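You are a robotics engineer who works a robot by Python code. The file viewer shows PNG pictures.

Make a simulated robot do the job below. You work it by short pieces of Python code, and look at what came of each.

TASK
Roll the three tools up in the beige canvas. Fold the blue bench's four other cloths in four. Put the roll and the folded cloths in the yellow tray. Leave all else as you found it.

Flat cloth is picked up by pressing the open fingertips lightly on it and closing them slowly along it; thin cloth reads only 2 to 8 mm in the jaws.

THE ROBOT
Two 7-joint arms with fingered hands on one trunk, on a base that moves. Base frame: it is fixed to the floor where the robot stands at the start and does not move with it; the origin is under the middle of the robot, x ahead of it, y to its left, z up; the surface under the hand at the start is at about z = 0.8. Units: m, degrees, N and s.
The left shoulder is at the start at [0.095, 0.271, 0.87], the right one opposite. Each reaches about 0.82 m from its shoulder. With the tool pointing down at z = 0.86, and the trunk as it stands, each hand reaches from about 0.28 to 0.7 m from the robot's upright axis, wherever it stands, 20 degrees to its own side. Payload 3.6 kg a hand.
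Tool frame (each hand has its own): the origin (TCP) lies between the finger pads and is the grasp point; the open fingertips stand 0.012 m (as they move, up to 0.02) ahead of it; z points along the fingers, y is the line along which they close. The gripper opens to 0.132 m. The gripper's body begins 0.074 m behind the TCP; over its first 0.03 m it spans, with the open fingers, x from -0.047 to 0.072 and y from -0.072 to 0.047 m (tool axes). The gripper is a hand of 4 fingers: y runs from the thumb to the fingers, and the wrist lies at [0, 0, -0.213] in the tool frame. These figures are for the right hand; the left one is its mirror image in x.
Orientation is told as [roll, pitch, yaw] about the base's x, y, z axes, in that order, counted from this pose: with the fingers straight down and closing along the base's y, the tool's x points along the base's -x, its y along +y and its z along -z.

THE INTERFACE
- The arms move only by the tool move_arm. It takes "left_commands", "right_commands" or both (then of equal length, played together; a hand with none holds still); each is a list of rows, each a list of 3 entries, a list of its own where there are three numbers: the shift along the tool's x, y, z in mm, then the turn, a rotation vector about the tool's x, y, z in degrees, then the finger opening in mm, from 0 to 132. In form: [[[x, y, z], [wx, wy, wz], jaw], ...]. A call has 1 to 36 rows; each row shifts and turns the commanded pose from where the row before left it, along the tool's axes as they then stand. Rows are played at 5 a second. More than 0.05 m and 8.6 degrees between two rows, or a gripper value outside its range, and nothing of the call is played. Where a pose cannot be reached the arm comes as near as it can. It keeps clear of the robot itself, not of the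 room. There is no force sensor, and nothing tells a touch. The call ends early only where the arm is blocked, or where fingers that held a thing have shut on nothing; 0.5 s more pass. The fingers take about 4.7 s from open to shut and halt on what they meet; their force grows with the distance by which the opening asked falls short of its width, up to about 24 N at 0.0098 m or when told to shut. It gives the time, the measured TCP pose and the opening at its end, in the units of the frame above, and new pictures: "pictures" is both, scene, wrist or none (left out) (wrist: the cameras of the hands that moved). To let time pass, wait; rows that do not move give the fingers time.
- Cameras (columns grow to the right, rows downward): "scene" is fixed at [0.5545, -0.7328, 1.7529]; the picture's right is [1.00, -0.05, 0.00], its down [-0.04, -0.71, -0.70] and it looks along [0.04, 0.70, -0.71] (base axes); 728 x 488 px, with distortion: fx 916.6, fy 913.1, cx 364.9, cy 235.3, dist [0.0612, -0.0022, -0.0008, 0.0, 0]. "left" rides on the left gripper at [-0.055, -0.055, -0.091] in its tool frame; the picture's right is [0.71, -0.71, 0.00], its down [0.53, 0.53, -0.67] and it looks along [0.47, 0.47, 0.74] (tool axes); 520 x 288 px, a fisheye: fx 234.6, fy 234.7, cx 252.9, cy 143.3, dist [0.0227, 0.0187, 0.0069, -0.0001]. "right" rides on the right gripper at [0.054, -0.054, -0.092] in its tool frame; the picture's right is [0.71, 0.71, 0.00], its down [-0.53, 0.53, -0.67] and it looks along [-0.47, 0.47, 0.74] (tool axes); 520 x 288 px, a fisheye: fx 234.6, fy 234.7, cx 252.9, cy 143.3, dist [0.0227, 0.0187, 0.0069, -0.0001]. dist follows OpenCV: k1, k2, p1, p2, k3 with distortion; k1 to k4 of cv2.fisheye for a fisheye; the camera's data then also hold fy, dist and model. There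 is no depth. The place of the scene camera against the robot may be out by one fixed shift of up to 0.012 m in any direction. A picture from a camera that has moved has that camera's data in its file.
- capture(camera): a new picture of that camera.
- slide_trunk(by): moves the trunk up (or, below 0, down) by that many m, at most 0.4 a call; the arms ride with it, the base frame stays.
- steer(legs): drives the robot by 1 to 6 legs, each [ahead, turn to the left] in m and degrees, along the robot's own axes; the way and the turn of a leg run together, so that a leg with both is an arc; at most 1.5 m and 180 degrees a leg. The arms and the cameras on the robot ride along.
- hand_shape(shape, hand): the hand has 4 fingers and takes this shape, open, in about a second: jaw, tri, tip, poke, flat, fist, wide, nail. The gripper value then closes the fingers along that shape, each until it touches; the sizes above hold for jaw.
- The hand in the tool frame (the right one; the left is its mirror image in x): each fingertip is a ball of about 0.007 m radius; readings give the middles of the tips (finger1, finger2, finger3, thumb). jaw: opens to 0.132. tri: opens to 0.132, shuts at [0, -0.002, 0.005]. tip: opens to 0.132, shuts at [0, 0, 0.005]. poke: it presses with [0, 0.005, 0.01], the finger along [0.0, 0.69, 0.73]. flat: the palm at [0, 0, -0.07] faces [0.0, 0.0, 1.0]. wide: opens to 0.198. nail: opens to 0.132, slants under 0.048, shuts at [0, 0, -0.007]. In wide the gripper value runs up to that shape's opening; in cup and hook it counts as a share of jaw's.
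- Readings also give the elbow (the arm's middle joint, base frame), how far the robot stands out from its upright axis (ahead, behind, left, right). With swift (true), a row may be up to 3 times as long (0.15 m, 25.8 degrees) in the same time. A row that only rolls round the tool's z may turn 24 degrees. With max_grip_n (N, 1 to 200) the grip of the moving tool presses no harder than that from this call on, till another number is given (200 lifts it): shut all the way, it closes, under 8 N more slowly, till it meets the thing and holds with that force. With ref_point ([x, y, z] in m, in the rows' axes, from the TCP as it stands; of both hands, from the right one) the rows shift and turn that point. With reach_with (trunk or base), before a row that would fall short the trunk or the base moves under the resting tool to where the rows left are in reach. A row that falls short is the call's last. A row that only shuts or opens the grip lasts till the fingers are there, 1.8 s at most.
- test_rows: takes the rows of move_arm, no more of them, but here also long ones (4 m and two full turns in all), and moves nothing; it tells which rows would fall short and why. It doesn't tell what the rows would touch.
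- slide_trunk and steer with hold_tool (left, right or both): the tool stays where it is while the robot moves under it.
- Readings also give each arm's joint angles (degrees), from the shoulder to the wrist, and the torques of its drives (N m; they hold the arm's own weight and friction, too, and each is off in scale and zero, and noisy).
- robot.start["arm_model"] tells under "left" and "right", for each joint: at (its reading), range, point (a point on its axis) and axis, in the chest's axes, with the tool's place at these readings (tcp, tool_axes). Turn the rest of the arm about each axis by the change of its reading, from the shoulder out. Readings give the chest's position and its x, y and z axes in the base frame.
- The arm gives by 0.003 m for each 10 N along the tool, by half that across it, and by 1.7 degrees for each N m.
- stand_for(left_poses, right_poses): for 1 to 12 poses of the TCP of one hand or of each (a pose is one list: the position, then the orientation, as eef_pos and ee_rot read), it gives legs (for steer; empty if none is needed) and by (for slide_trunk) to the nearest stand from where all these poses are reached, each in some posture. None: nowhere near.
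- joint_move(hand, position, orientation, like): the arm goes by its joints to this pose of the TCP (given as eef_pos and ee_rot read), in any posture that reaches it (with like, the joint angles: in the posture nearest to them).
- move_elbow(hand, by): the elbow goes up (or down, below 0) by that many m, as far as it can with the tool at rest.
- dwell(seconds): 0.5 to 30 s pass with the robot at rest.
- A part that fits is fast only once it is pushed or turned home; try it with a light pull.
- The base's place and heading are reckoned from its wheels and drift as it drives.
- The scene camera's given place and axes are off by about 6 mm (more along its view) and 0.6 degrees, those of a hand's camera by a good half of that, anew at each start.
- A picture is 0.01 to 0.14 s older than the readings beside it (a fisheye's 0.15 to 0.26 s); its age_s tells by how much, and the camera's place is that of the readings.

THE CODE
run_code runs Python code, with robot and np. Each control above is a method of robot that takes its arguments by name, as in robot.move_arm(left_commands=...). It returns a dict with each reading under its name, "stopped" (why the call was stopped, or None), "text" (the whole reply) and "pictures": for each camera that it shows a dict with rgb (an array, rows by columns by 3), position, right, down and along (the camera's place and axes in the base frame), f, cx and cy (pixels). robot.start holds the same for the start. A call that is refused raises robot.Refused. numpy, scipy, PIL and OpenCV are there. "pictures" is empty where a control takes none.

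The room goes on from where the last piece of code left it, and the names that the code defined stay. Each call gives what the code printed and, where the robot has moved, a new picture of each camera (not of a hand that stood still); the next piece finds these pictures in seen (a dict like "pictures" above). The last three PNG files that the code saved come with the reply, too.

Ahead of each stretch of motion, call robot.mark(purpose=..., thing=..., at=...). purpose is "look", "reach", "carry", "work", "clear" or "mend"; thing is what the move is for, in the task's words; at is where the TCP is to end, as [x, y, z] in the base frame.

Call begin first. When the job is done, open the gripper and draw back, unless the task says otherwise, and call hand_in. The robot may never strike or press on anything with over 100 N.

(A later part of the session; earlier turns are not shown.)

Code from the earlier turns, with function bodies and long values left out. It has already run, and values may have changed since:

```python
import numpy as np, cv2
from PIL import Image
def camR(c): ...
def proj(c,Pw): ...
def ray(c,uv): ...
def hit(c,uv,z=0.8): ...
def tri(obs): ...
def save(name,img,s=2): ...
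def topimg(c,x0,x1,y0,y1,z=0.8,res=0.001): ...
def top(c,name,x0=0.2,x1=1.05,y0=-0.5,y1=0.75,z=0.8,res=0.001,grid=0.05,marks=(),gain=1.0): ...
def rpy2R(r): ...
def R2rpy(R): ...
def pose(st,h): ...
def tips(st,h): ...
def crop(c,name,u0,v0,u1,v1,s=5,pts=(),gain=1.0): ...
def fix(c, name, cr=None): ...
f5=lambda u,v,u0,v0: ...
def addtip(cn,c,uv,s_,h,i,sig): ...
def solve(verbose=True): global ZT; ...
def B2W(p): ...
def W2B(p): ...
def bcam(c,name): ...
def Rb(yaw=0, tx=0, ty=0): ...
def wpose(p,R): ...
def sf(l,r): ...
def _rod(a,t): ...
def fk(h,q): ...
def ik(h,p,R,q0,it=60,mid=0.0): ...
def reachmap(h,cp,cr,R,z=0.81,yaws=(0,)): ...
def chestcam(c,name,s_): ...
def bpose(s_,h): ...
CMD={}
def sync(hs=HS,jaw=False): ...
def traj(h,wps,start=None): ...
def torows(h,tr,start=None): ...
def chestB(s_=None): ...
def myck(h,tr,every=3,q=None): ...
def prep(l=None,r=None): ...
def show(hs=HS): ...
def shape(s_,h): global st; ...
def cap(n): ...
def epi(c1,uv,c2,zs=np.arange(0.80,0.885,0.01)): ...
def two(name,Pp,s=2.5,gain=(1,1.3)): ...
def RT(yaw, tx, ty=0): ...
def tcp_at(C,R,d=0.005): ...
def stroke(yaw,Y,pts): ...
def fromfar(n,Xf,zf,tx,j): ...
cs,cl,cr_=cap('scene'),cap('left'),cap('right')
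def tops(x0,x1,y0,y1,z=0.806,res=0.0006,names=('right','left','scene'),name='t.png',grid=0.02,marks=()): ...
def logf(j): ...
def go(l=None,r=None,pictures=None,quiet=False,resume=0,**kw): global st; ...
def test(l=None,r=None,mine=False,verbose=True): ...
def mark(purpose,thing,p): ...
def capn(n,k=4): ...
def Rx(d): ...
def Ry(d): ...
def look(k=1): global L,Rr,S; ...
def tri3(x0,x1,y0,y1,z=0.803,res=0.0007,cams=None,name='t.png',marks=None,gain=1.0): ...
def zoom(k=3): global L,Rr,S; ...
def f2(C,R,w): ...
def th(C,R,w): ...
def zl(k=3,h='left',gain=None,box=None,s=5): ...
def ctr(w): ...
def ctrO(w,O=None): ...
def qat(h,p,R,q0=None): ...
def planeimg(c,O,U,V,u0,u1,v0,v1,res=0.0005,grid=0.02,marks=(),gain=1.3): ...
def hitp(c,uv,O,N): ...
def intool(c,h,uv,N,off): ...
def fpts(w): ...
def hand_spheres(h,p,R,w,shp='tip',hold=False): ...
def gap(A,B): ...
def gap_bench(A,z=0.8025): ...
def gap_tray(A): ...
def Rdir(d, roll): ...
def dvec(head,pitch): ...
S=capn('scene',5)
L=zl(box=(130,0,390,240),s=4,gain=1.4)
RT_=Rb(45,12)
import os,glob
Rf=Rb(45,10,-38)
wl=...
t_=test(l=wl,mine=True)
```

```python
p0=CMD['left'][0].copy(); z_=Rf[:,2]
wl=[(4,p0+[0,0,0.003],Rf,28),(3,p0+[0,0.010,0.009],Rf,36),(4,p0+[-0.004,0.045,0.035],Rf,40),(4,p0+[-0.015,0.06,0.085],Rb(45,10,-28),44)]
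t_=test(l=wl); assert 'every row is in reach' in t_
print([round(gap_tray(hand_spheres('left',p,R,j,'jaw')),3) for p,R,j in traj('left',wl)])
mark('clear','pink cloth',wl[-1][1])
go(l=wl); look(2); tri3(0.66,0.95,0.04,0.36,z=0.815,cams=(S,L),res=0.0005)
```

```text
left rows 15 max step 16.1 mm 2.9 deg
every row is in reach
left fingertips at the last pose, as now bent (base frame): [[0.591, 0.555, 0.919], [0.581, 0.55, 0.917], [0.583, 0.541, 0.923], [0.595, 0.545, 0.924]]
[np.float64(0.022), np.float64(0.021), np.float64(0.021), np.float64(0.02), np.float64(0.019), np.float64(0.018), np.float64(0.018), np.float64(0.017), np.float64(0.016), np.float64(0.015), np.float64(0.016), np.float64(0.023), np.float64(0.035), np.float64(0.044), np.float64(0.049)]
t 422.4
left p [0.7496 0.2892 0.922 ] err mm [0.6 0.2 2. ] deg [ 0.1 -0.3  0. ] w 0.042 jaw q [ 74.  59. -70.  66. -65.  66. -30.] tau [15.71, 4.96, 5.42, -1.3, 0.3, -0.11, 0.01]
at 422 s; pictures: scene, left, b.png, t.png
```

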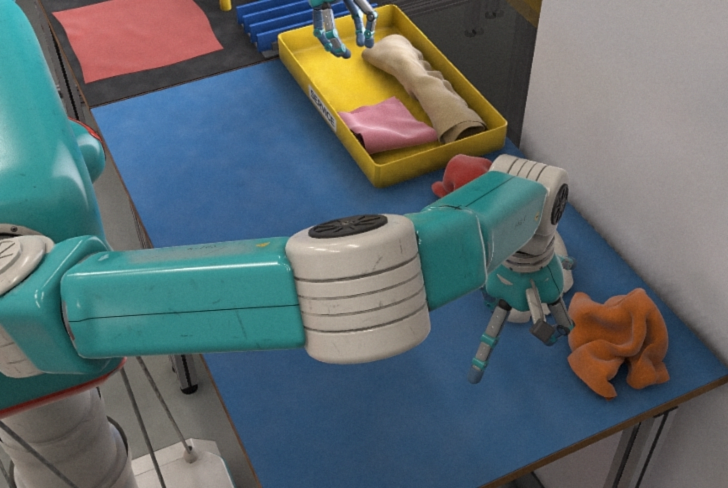

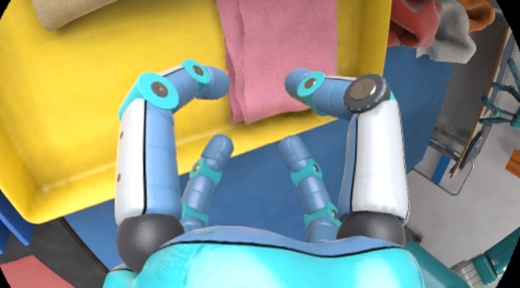

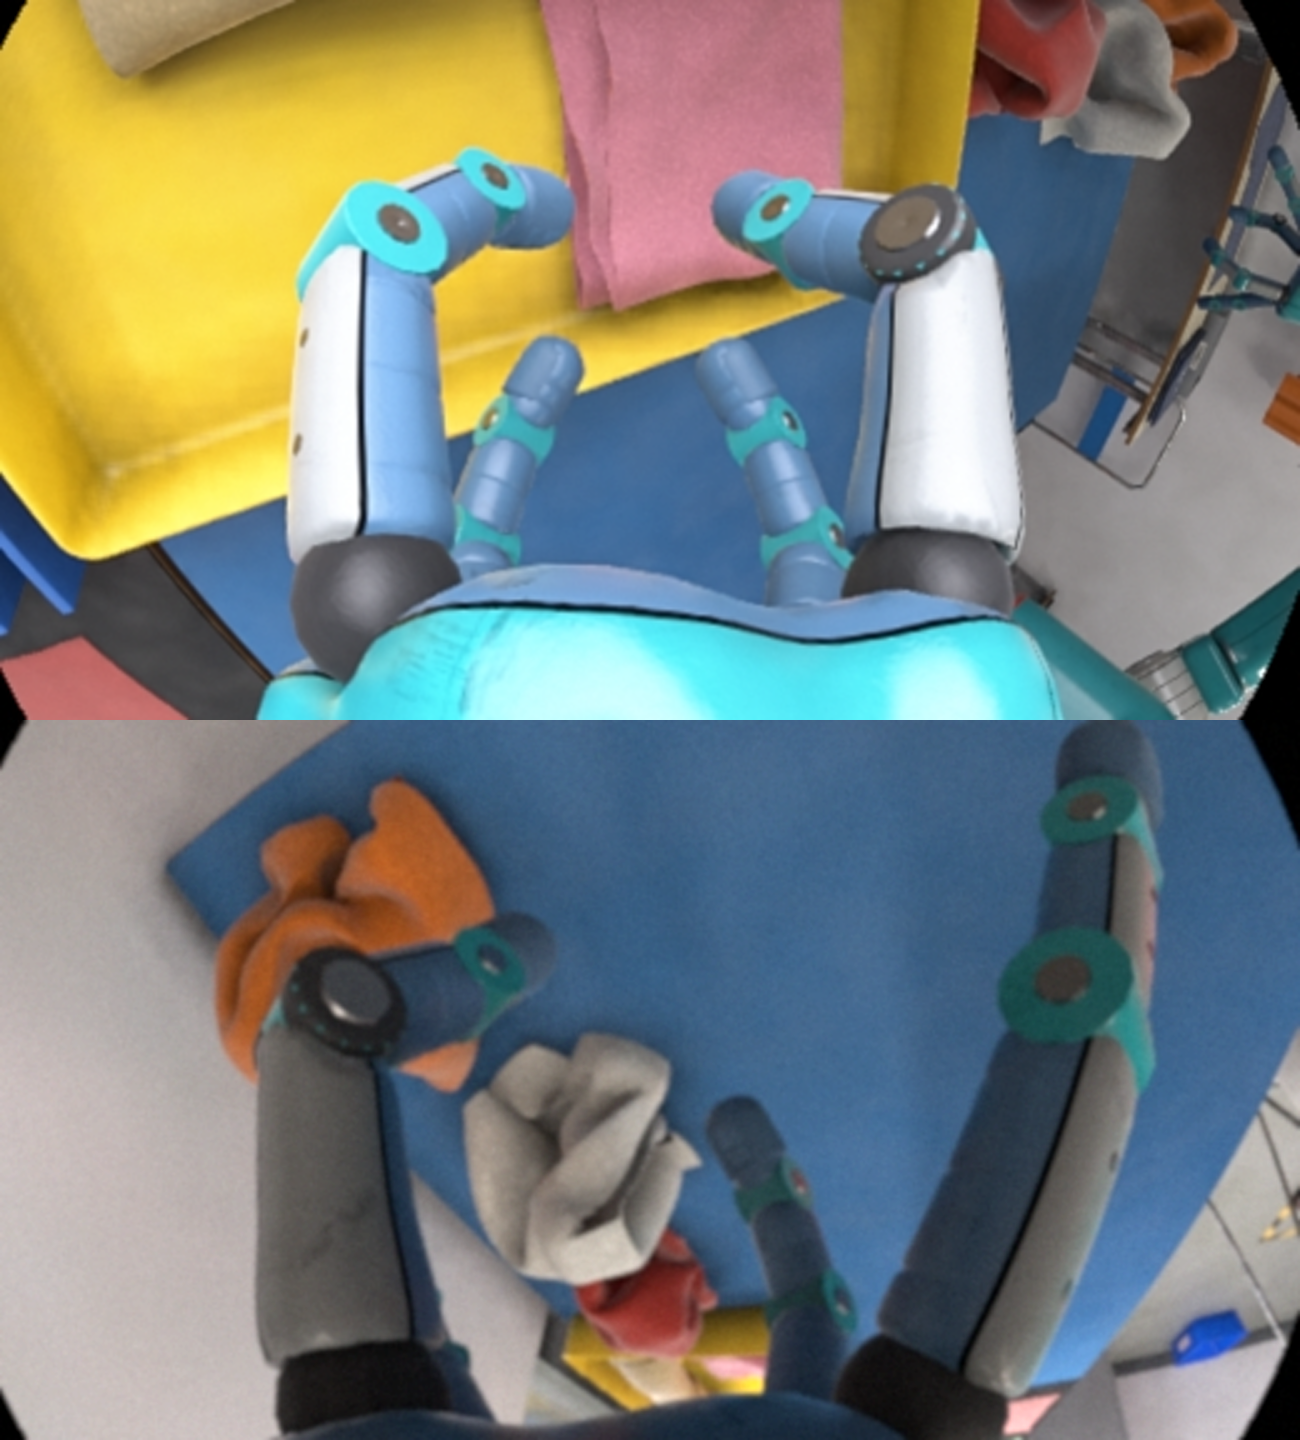

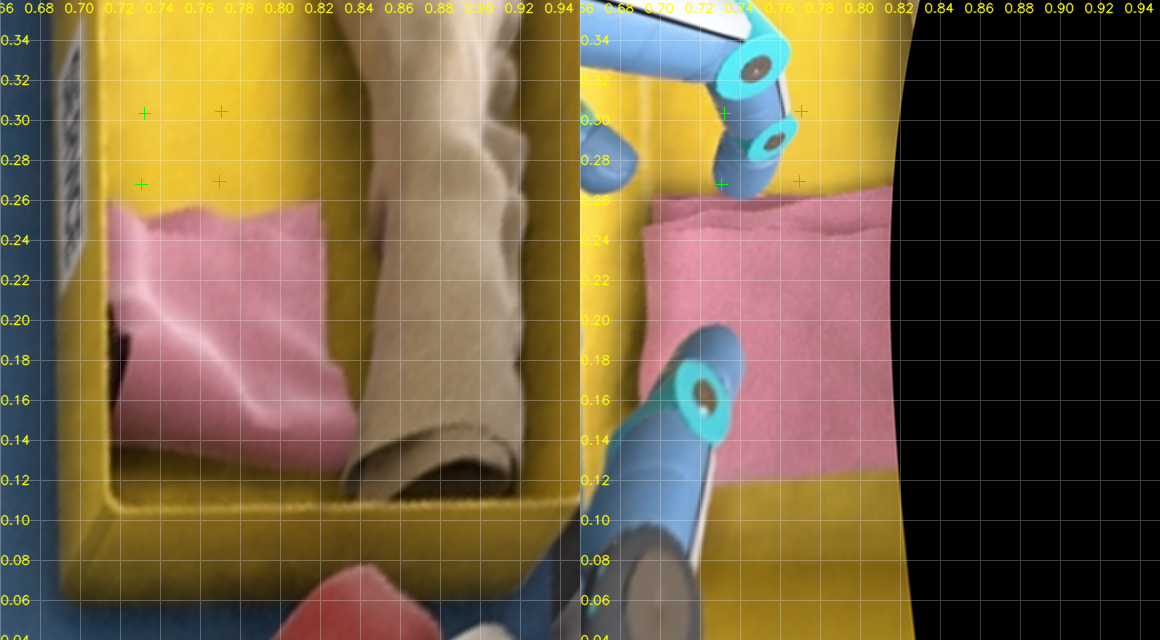

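```python
S=capn('scene',4); Rr=capn('right',4)
crop(S,'t.png',310,60,500,200,7,gain=1.1)
crop(Rr,'b.png',70,10,300,275,5,gain=1.5)
for p in sorted(glob.glob('/workdir/runs/start0/*.png'))[:40]: print(p)
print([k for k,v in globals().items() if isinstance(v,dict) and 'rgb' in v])
```

```text
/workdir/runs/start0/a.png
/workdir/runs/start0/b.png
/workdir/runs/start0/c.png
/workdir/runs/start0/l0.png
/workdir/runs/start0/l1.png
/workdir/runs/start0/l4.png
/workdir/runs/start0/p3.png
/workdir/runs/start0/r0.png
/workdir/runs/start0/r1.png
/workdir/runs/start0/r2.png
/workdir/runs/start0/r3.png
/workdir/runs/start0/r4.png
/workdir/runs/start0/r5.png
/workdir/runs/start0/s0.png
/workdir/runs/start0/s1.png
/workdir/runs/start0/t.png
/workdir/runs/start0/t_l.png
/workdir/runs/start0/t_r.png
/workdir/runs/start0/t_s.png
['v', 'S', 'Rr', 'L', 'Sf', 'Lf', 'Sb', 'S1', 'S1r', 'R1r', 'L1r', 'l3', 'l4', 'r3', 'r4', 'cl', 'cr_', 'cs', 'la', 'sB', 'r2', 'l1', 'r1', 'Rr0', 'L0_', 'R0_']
at 422 s; pictures: t.png, b.png
```

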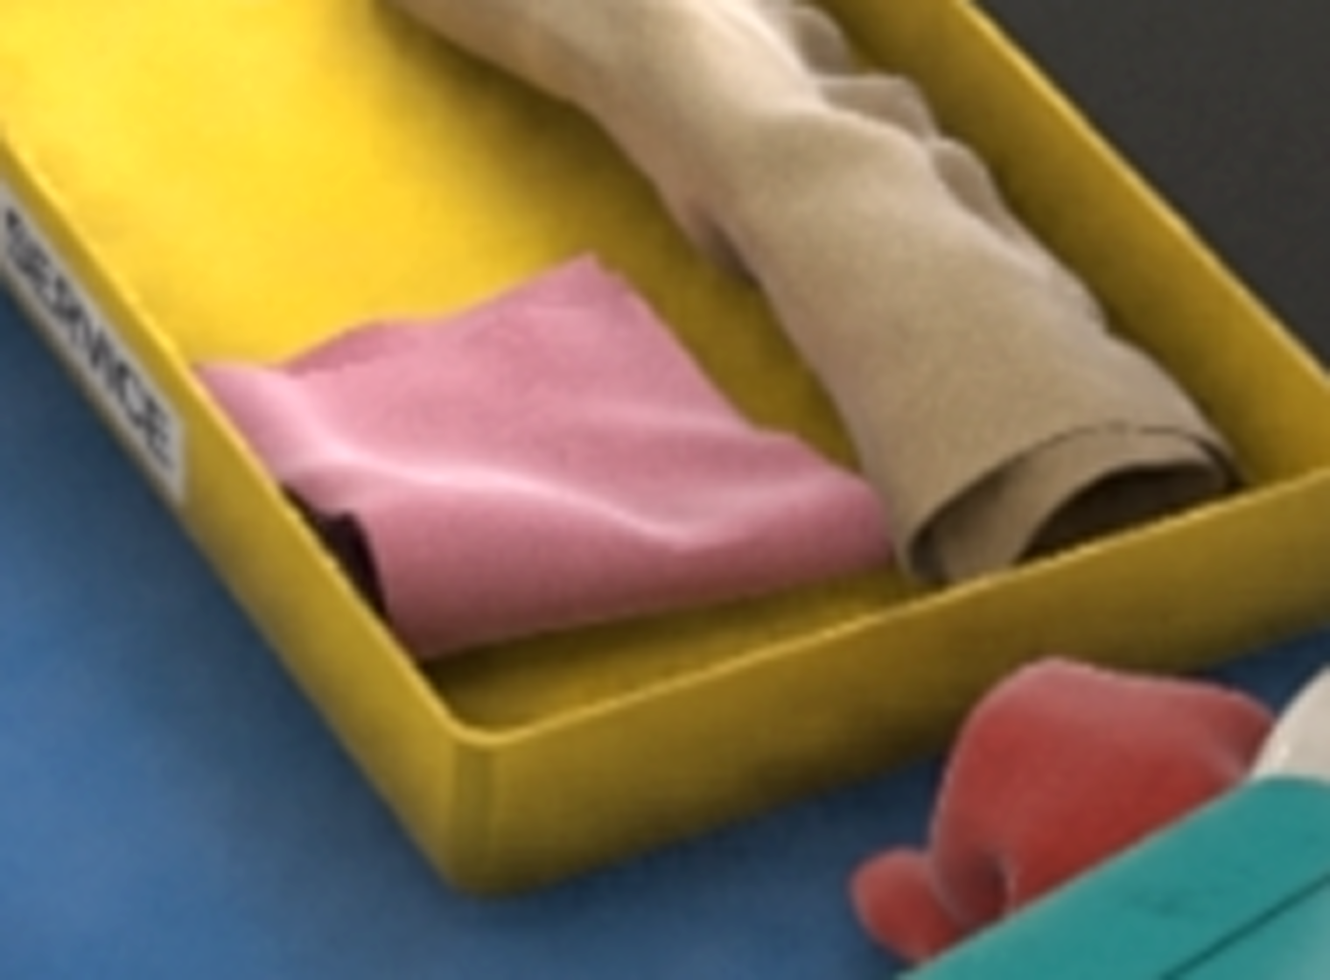

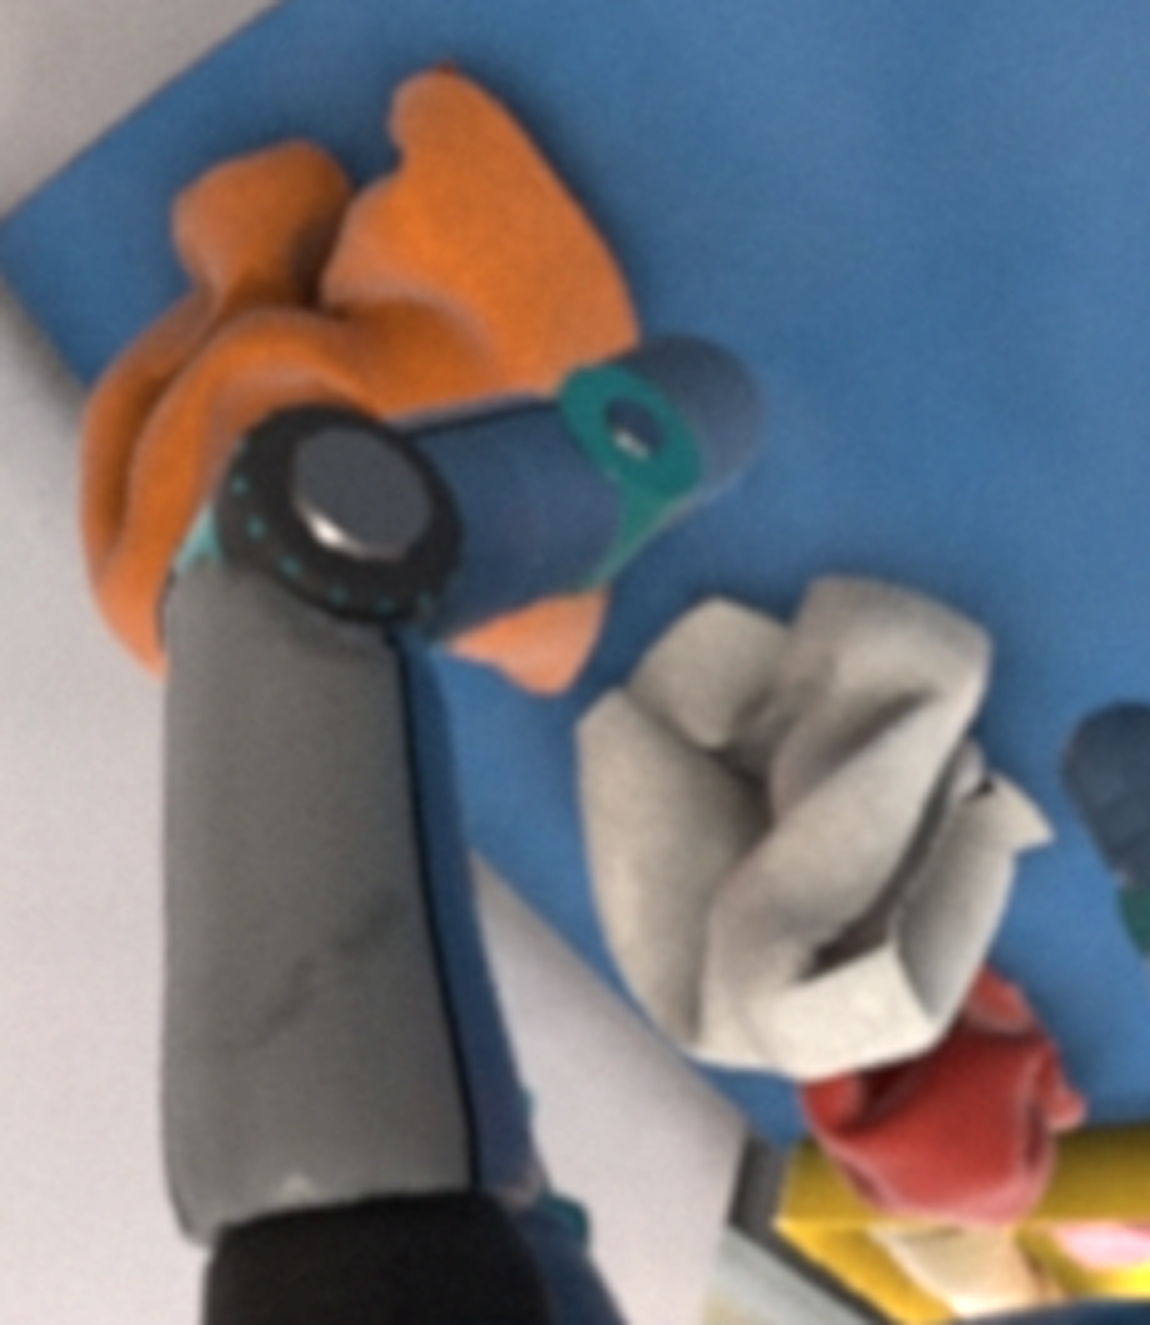

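```python
uv=(310+350/7,60+513/7)
r_=ray(S,uv); P0=np.array(S['position'])
for X in (0.70,0.705,0.71): print(P0+r_*(X-P0[0])/r_[0])
for X in (0.742,0.748,0.754):
  for w in (44,56,66):
    for tx in (0,4):
        R=Rb(45,tx,0); A=hand_spheres('left',(X,0.168,0.832),R,w,'jaw'); print(X,w,tx,round(gap_tray(A),4),round(gap_bench(A,0.807),4))
print(test(l=[(6,(0.748,0.18,0.90),Rb(45,2,-4),56),(4,(0.748,0.168,0.832),Rb(45,0,0),56)],mine=True))
```

```text
[0.7    0.1369 0.8625]
[0.705  0.1478 0.8529]
[0.71   0.1588 0.8433]
0.742 44 0 0.0023 0.0132
0.742 44 4 -0.0004 0.0118
0.742 56 0 0.0004 0.013
0.742 56 4 -0.0025 0.0113
0.742 66 0 -0.0004 0.013
0.742 66 4 -0.0036 0.011
0.748 44 0 0.0077 0.0132
0.748 44 4 0.004 0.0118
0.748 56 0 0.0059 0.013
0.748 56 4 0.0031 0.0113
0.748 66 0 0.0049 0.013
0.748 66 4 0.002 0.011
0.754 44 0 0.0126 0.0132
0.754 44 4 0.009 0.0118
0.754 56 0 0.0115 0.013
0.754 56 4 0.0078 0.0113
0.754 66 0 0.0105 0.013
0.754 66 4 0.0074 0.011
left rows 10 max step 23.6 mm 4.7 deg
l 0 [0.749 0.275 0.918] [ 77.  57. -73.  66. -68.  67. -26.] elbow [0.44 0.45 1.14] 
l 3 [0.748 0.209 0.91 ] [ 86.  45. -82.  63. -76.  72. -12.] elbow [0.48 0.39 1.15] 
l 6 [0.748 0.176 0.887] [ 88.  35. -87.  55. -79.  76.  -9.] elbow [0.5  0.33 1.15] 
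l 9 [0.748 0.168 0.832] [ 85.  27. -89.  47. -81.  75. -11.] elbow [0.5  0.3  1.12] 
every row is in reach
left fingertips at the last pose, as now bent (base frame): [[0.642, 0.461, 0.829], [0.605, 0.447, 0.828], [0.62, 0.41, 0.829], [0.657, 0.425, 0.828]]
every row is in reach
left fingertips at the last pose, as now bent (base frame): [[0.642, 0.461, 0.829], [0.605, 0.447, 0.828], [0.62, 0.41, 0.829], [0.657, 0.425, 0.828]]
at 422 s; pictures: scene
```

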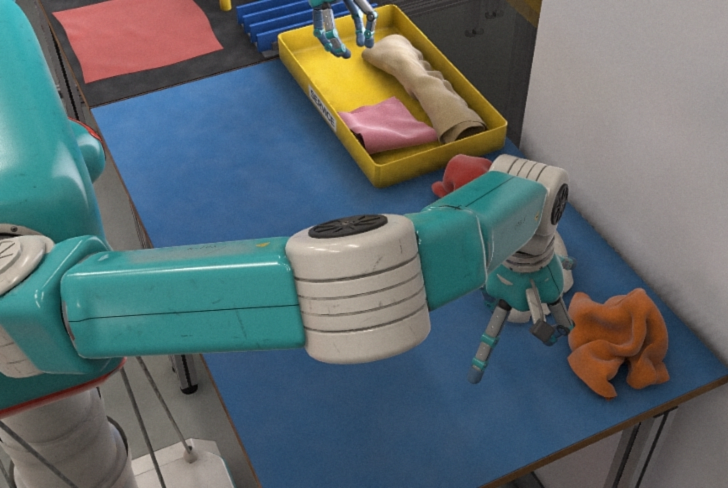

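```python
Rv=Rb(45,0,0)
wl=[(7,(0.751,0.180,0.885),Rb(45,1,-3),56),(5,(0.751,0.170,0.831),Rv,56),(2,None,None,None),(4,(0.748,0.172,0.885),Rv,56),(3,(0.725,0.185,0.925),Rb(45,4,-4),56)]
t_=test(l=wl); assert 'every row is in reach' in t_
print([round(gap_tray(hand_spheres('left',p,R,j,'jaw')),3) for p,R,j in traj('left',wl)])
mark('work','pink cloth',(0.751,0.170,0.831))
go(l=wl); look(2); crop(S,'t.png',310,60,500,200,7,gain=1.1)
```

```text
left rows 21 max step 21.1 mm 4.4 deg
every row is in reach
left fingertips at the last pose, as now bent (base frame): [[0.615, 0.469, 0.922], [0.578, 0.454, 0.918], [0.593, 0.417, 0.922], [0.629, 0.432, 0.924]]
[np.float64(0.047), np.float64(0.044), np.float64(0.042), np.float64(0.039), np.float64(0.036), np.float64(0.032), np.float64(0.029), np.float64(0.024), np.float64(0.02), np.float64(0.015), np.float64(0.01), np.float64(0.009), np.float64(0.009), np.float64(0.009), np.float64(0.011), np.float64(0.016), np.float64(0.021), np.float64(0.027), np.float64(0.035), np.float64(0.044), np.float64(0.052)]
t 427.1
left p [0.7255 0.1844 0.9271] err mm [ 0.5 -0.6  2.1] deg [-0.1  0.   0.1] w 0.0548 jaw q [ 91.  44. -86.  71. -80.  76.  -1.] tau [16.49, 4.19, 5.41, -1.84, 0.04, 0.01, 0.05]
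at 427 s; pictures: scene, left, b.png, t.png
```

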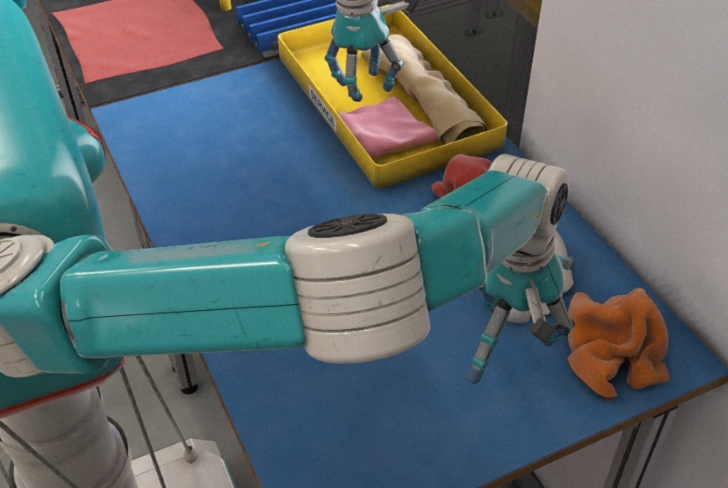

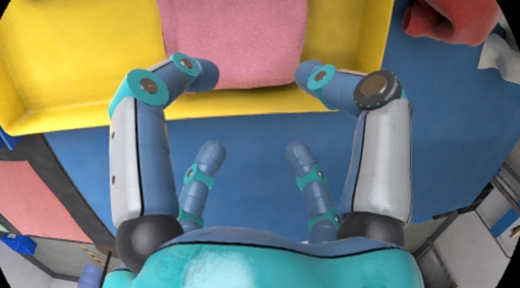

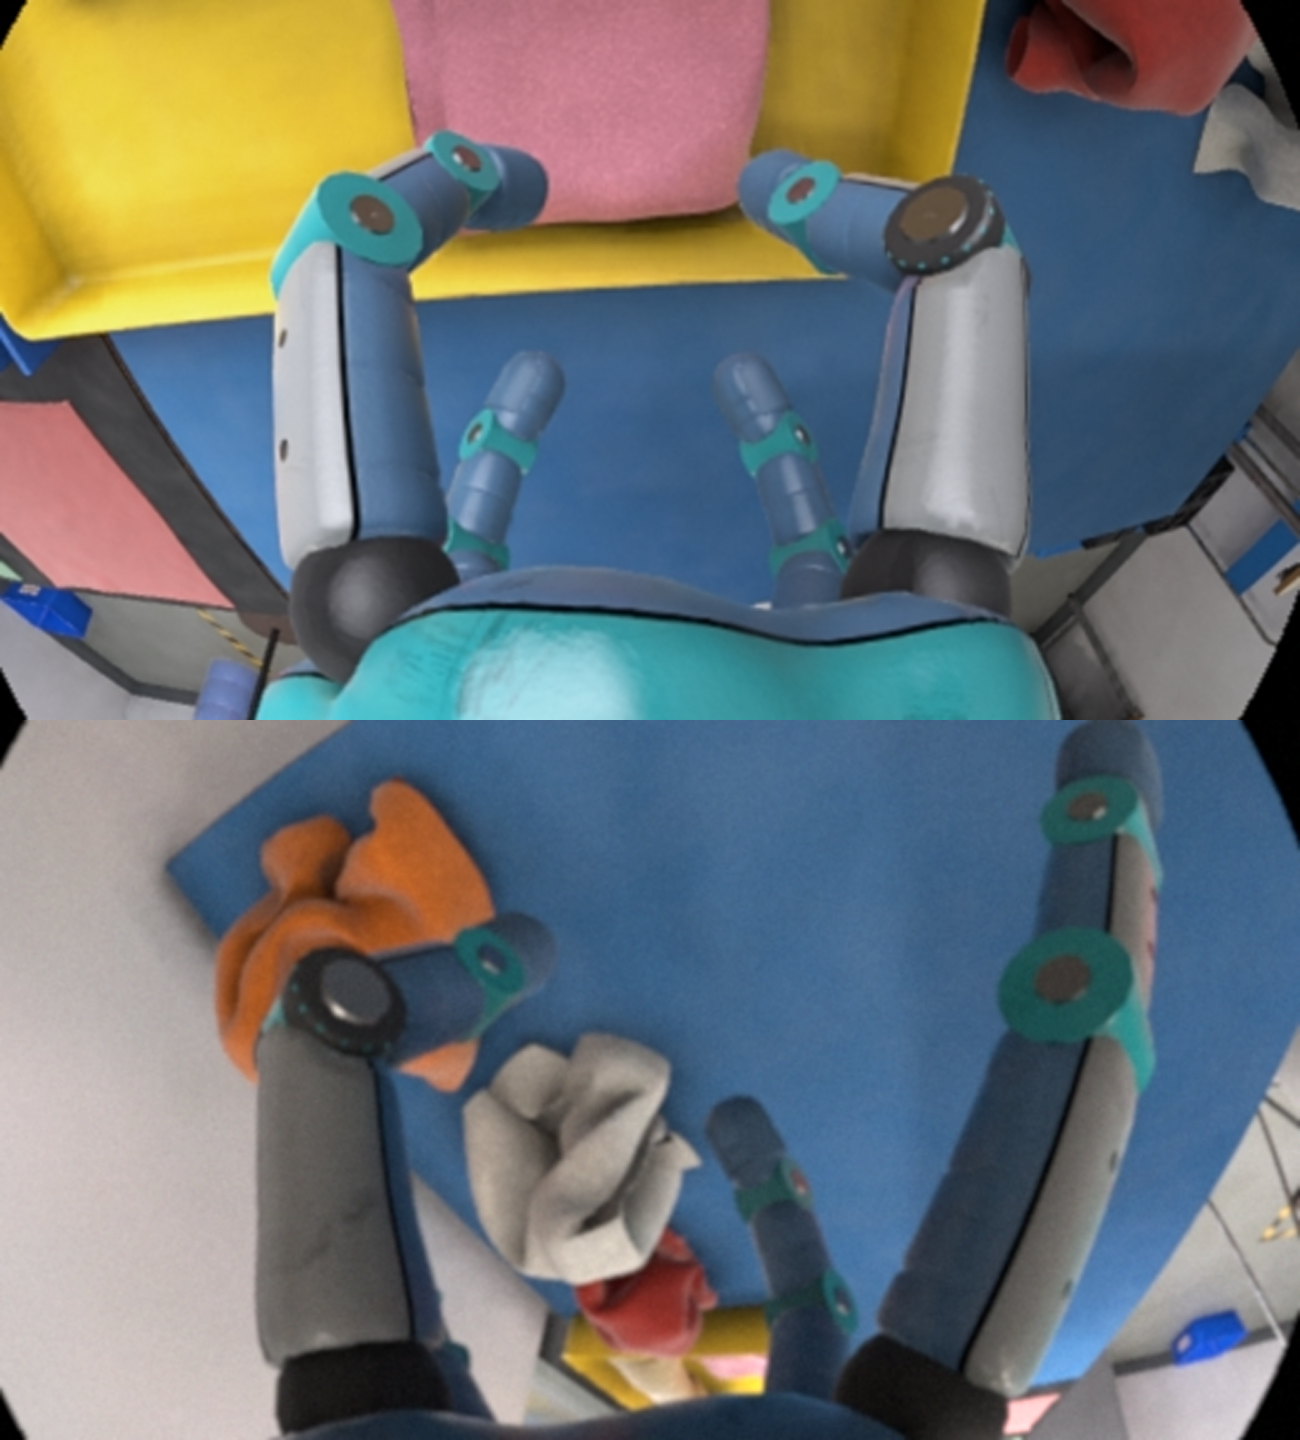

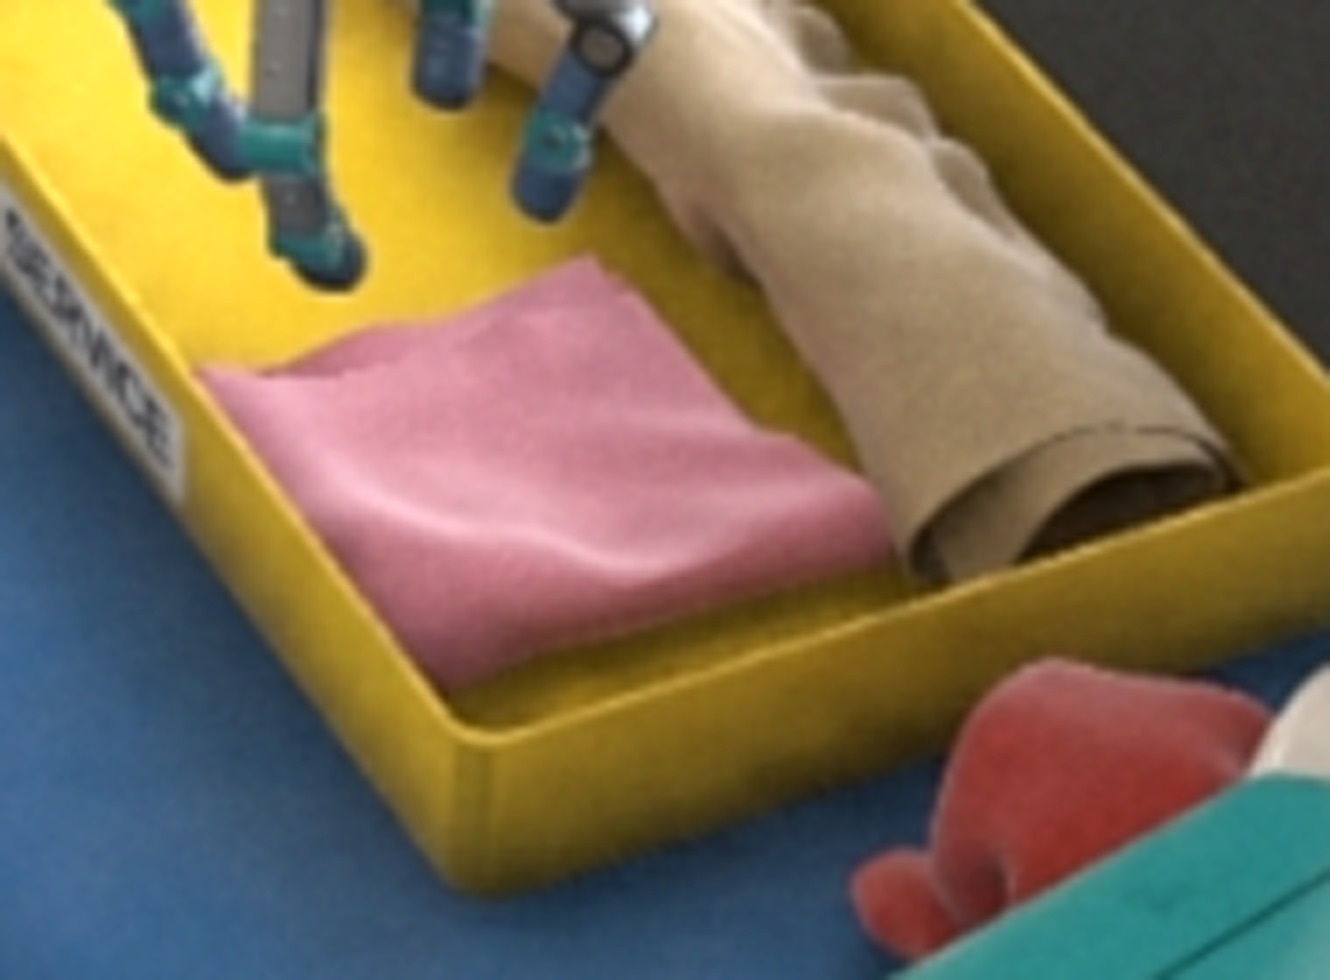

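```python
ims=[]
for n in ['Sf','Sb','S1','S1r','cs','sB']:
    c=globals()[n]; ims.append(cv2.resize(c['rgb'],None,fx=0.6,fy=0.6))
Image.fromarray(np.vstack([np.hstack(ims[:3]),np.hstack(ims[3:])])).save('t.png')
```

```text
at 427 s; pictures: t.png
```

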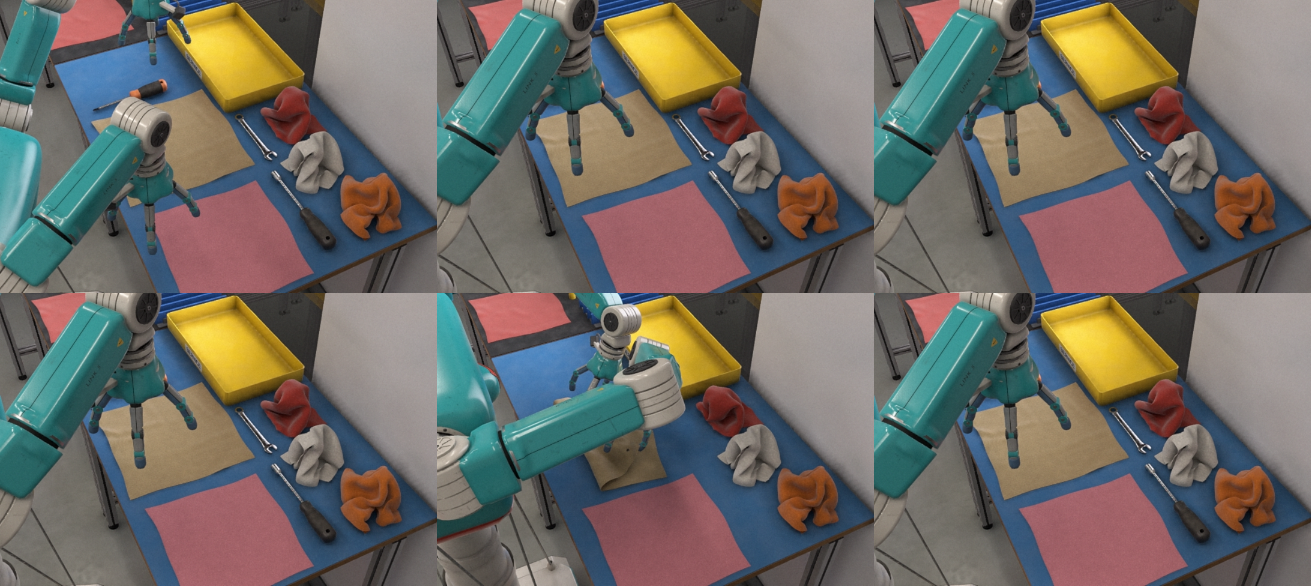

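```python
crop(cs,'b.png',420,140,690,410,5,gain=1.15)
tri3(0.70,0.92,-0.28,-0.06,z=0.804,cams=(cs,L,Rr),res=0.0005)
```

```text
at 427 s; pictures: b.png, t.png
```

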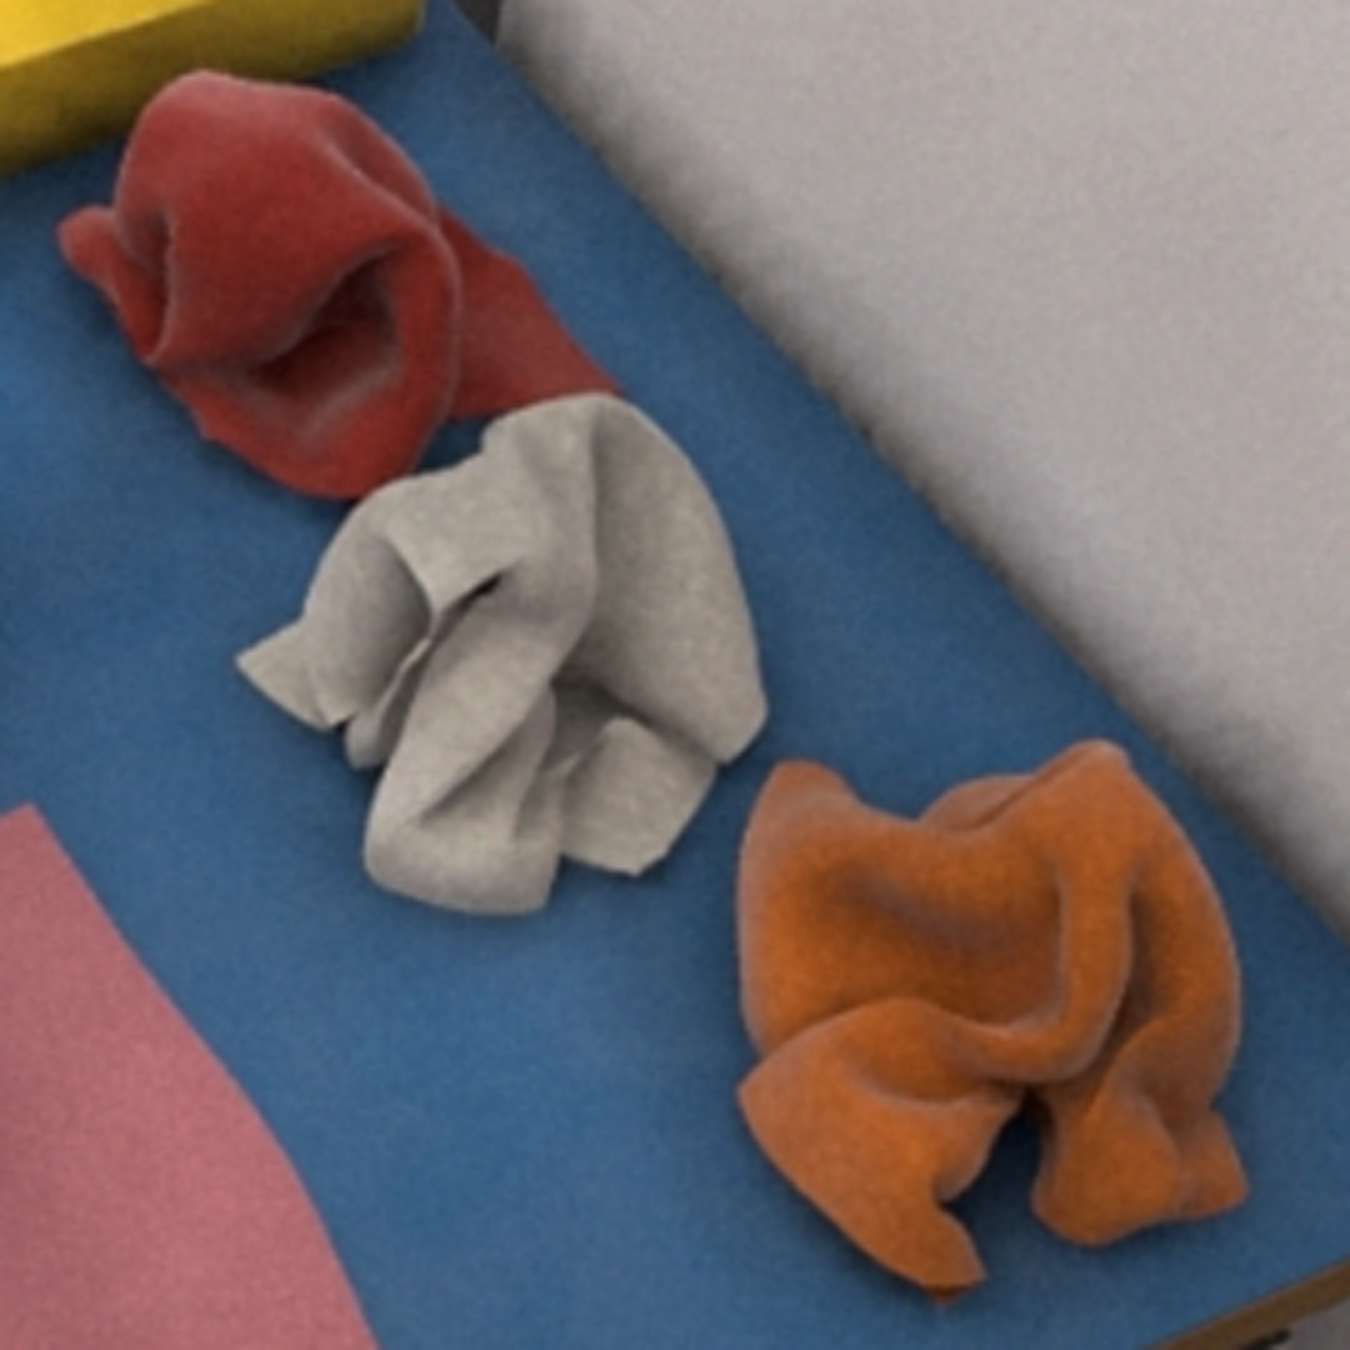

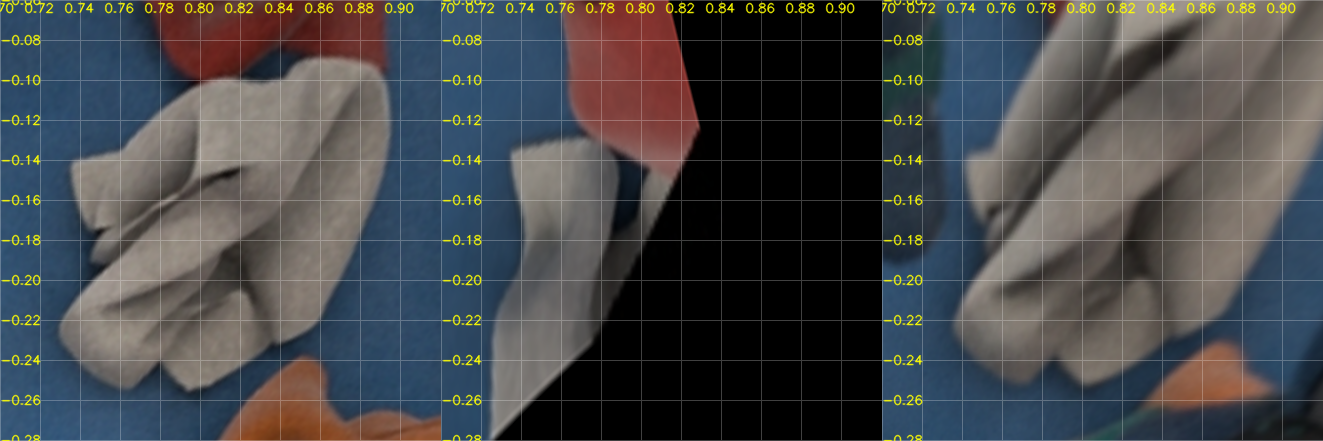

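```python
Rg=Rb(58,0,0)
wr=[(7,(0.725,-0.21,0.915),Rb(48,3),40),(5,(0.748,-0.148,0.875),Rg,36)]
t_=test(r=wr,mine=True); assert 'every row is in reach' in t_
print(min(gap(hand_spheres('right',p,R,j,'tip'),hand_spheres('left',*CMD['left'],'jaw')) for p,R,j in traj('right',wr)))
print([round(gap_tray(hand_spheres('right',p,R,j,'tip')),3) for p,R,j in traj('right',wr)])
mark('reach','grey cloth',(0.750,-0.147,0.8141))
go(r=wr); Rr=capn('right',4); S=capn('scene',2); crop(Rr,'b.png',110,0,410,220,4.5,gain=1.5); tri3(0.68,0.86,-0.24,-0.06,z=0.804,cams=(cs,Rr),res=0.0003)
```

```text
right rows 12 max step 22.9 mm 3.7 deg
r 0 [ 0.693 -0.328  0.938] [ 103.   63. -109.   88.  107.  -63.  -79.] elbow [ 0.43 -0.47  1.24] 
r 3 [ 0.708 -0.269  0.928] [ 95.  54. -96.  81. 103. -71. -85.] elbow [ 0.46 -0.44  1.21] 
r 6 [ 0.725 -0.21   0.915] [ 92.  43. -89.  70. 100. -76. -93.] elbow [ 0.49 -0.39  1.18] 
r 9 [ 0.741 -0.166  0.889] [  89.   31.  -86.   56.   98.  -79. -103.] elbow [ 0.5  -0.33  1.15] 
r 11 [ 0.748 -0.148  0.875] [  88.   25.  -83.   47.   96.  -81. -109.] elbow [ 0.51 -0.3   1.13] 
every row is in reach
right fingertips at the last pose, as now bent (base frame): [[0.732, 0.048, 0.885], [0.718, 0.148, 0.87], [0.765, 0.237, 0.885], [0.779, 0.137, 0.871]]
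0.21711427515271386
[np.float64(0.353), np.float64(0.332), np.float64(0.307), np.float64(0.28), np.float64(0.253), np.float64(0.228), np.float64(0.207), np.float64(0.188), np.float64(0.169), np.float64(0.151), np.float64(0.136), np.float64(0.126)]
t 430.3
right p [ 0.7477 -0.1487  0.8758] err mm [-0.3 -0.7  0.8] deg [ 0.1 -0.2 -0. ] w 0.0359 tip q [  96.   26. -104.   48.  116.  -72. -111.] tau [18.19, 6.09, 3.82, -1.32, -0.09, 0.01, -0.08]
at 430 s; pictures: scene, right, b.png, t.png
```

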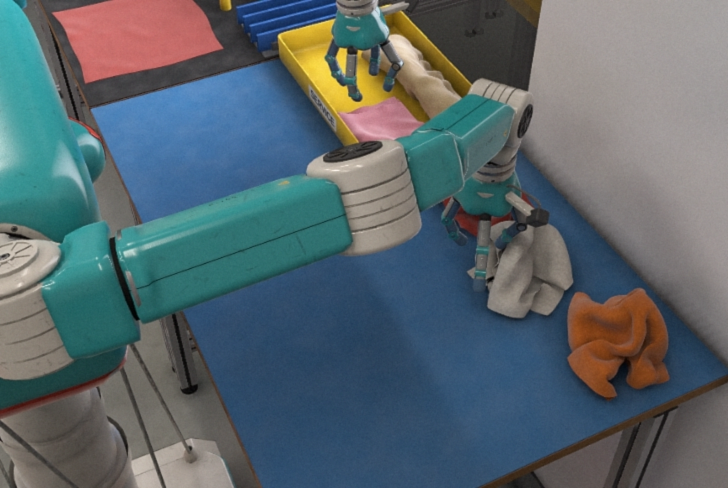

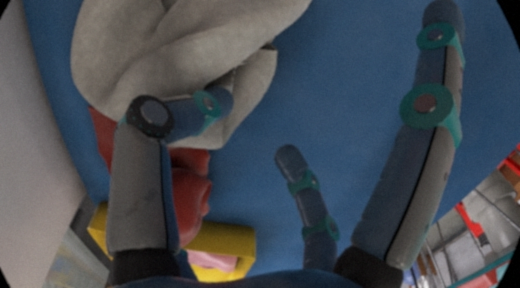

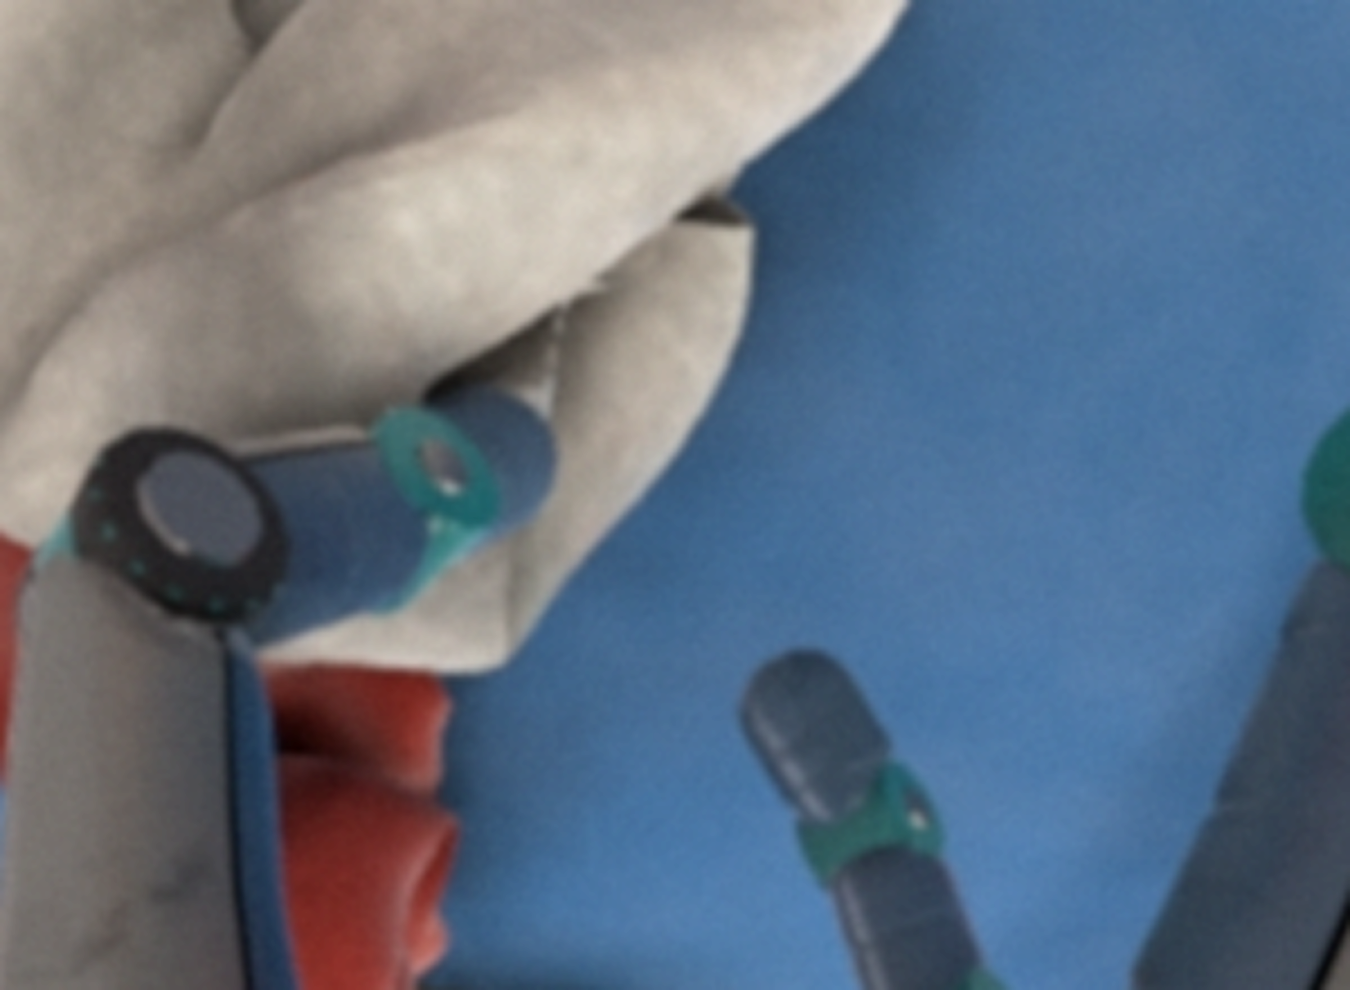

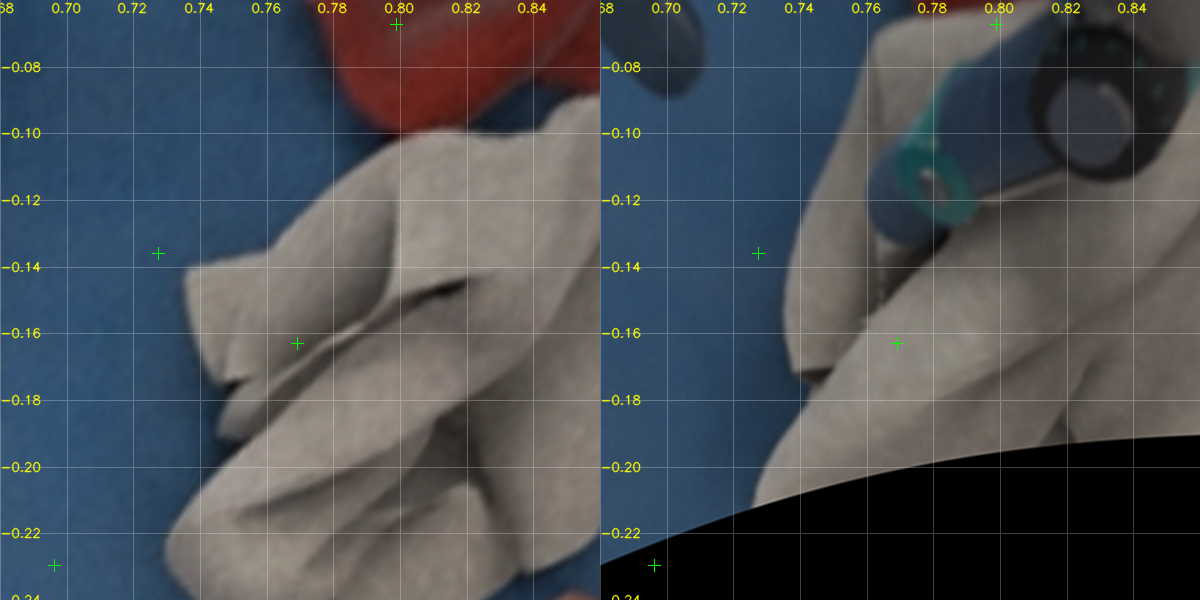

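```python
L=capn('left',4); S=capn('scene',4)
a=crop(L,None,460,0,520,100,9,gain=1.3); b=crop(S,None,455,215,555,315,9,gain=1.3)
Image.fromarray(np.hstack([a,b])).save('b.png')
def epi(c1,uv,c2,zs=(0.803,0.81,0.82,0.83,0.84,0.85,0.86)):
    return [(z,np.round(hit(c1,uv,z),3).tolist(),np.round(proj(c2,hit(c1,uv,z)),1).tolist()) for z in zs]
R_=lambda x,y:(110+x/4.5,y/4.5); C_=lambda x,y:(420+x/5,140+y/5)
print('edge fold tip',tri([(Rr,R_(752,228)),(cs,C_(325,728))]))
print('crease top',tri([(Rr,R_(505,662)),(cs,C_(385,535))]))
print('crease end',tri([(Rr,R_(548,410)),(cs,C_(435,615))]))
print('corner',tri([(L,(478,68.5)),(cs,C_(237,661))]))
```

```text
edge fold tip (array([ 0.7406, -0.1769,  0.8113]), [0.0035145456046802898, 0.003514060066646752])
crease top (array([ 0.7607, -0.163 ,  0.8818]), [0.013587389360718752, 0.013586435096850855])
crease end (array([ 0.7667, -0.1734,  0.8531]), [0.012683895839440731, 0.0126830524842449])
corner (array([ 0.7353, -0.1415,  0.8024]), [0.0014985197224958997, 0.0014979251509661944])
at 430 s; pictures: b.png
```

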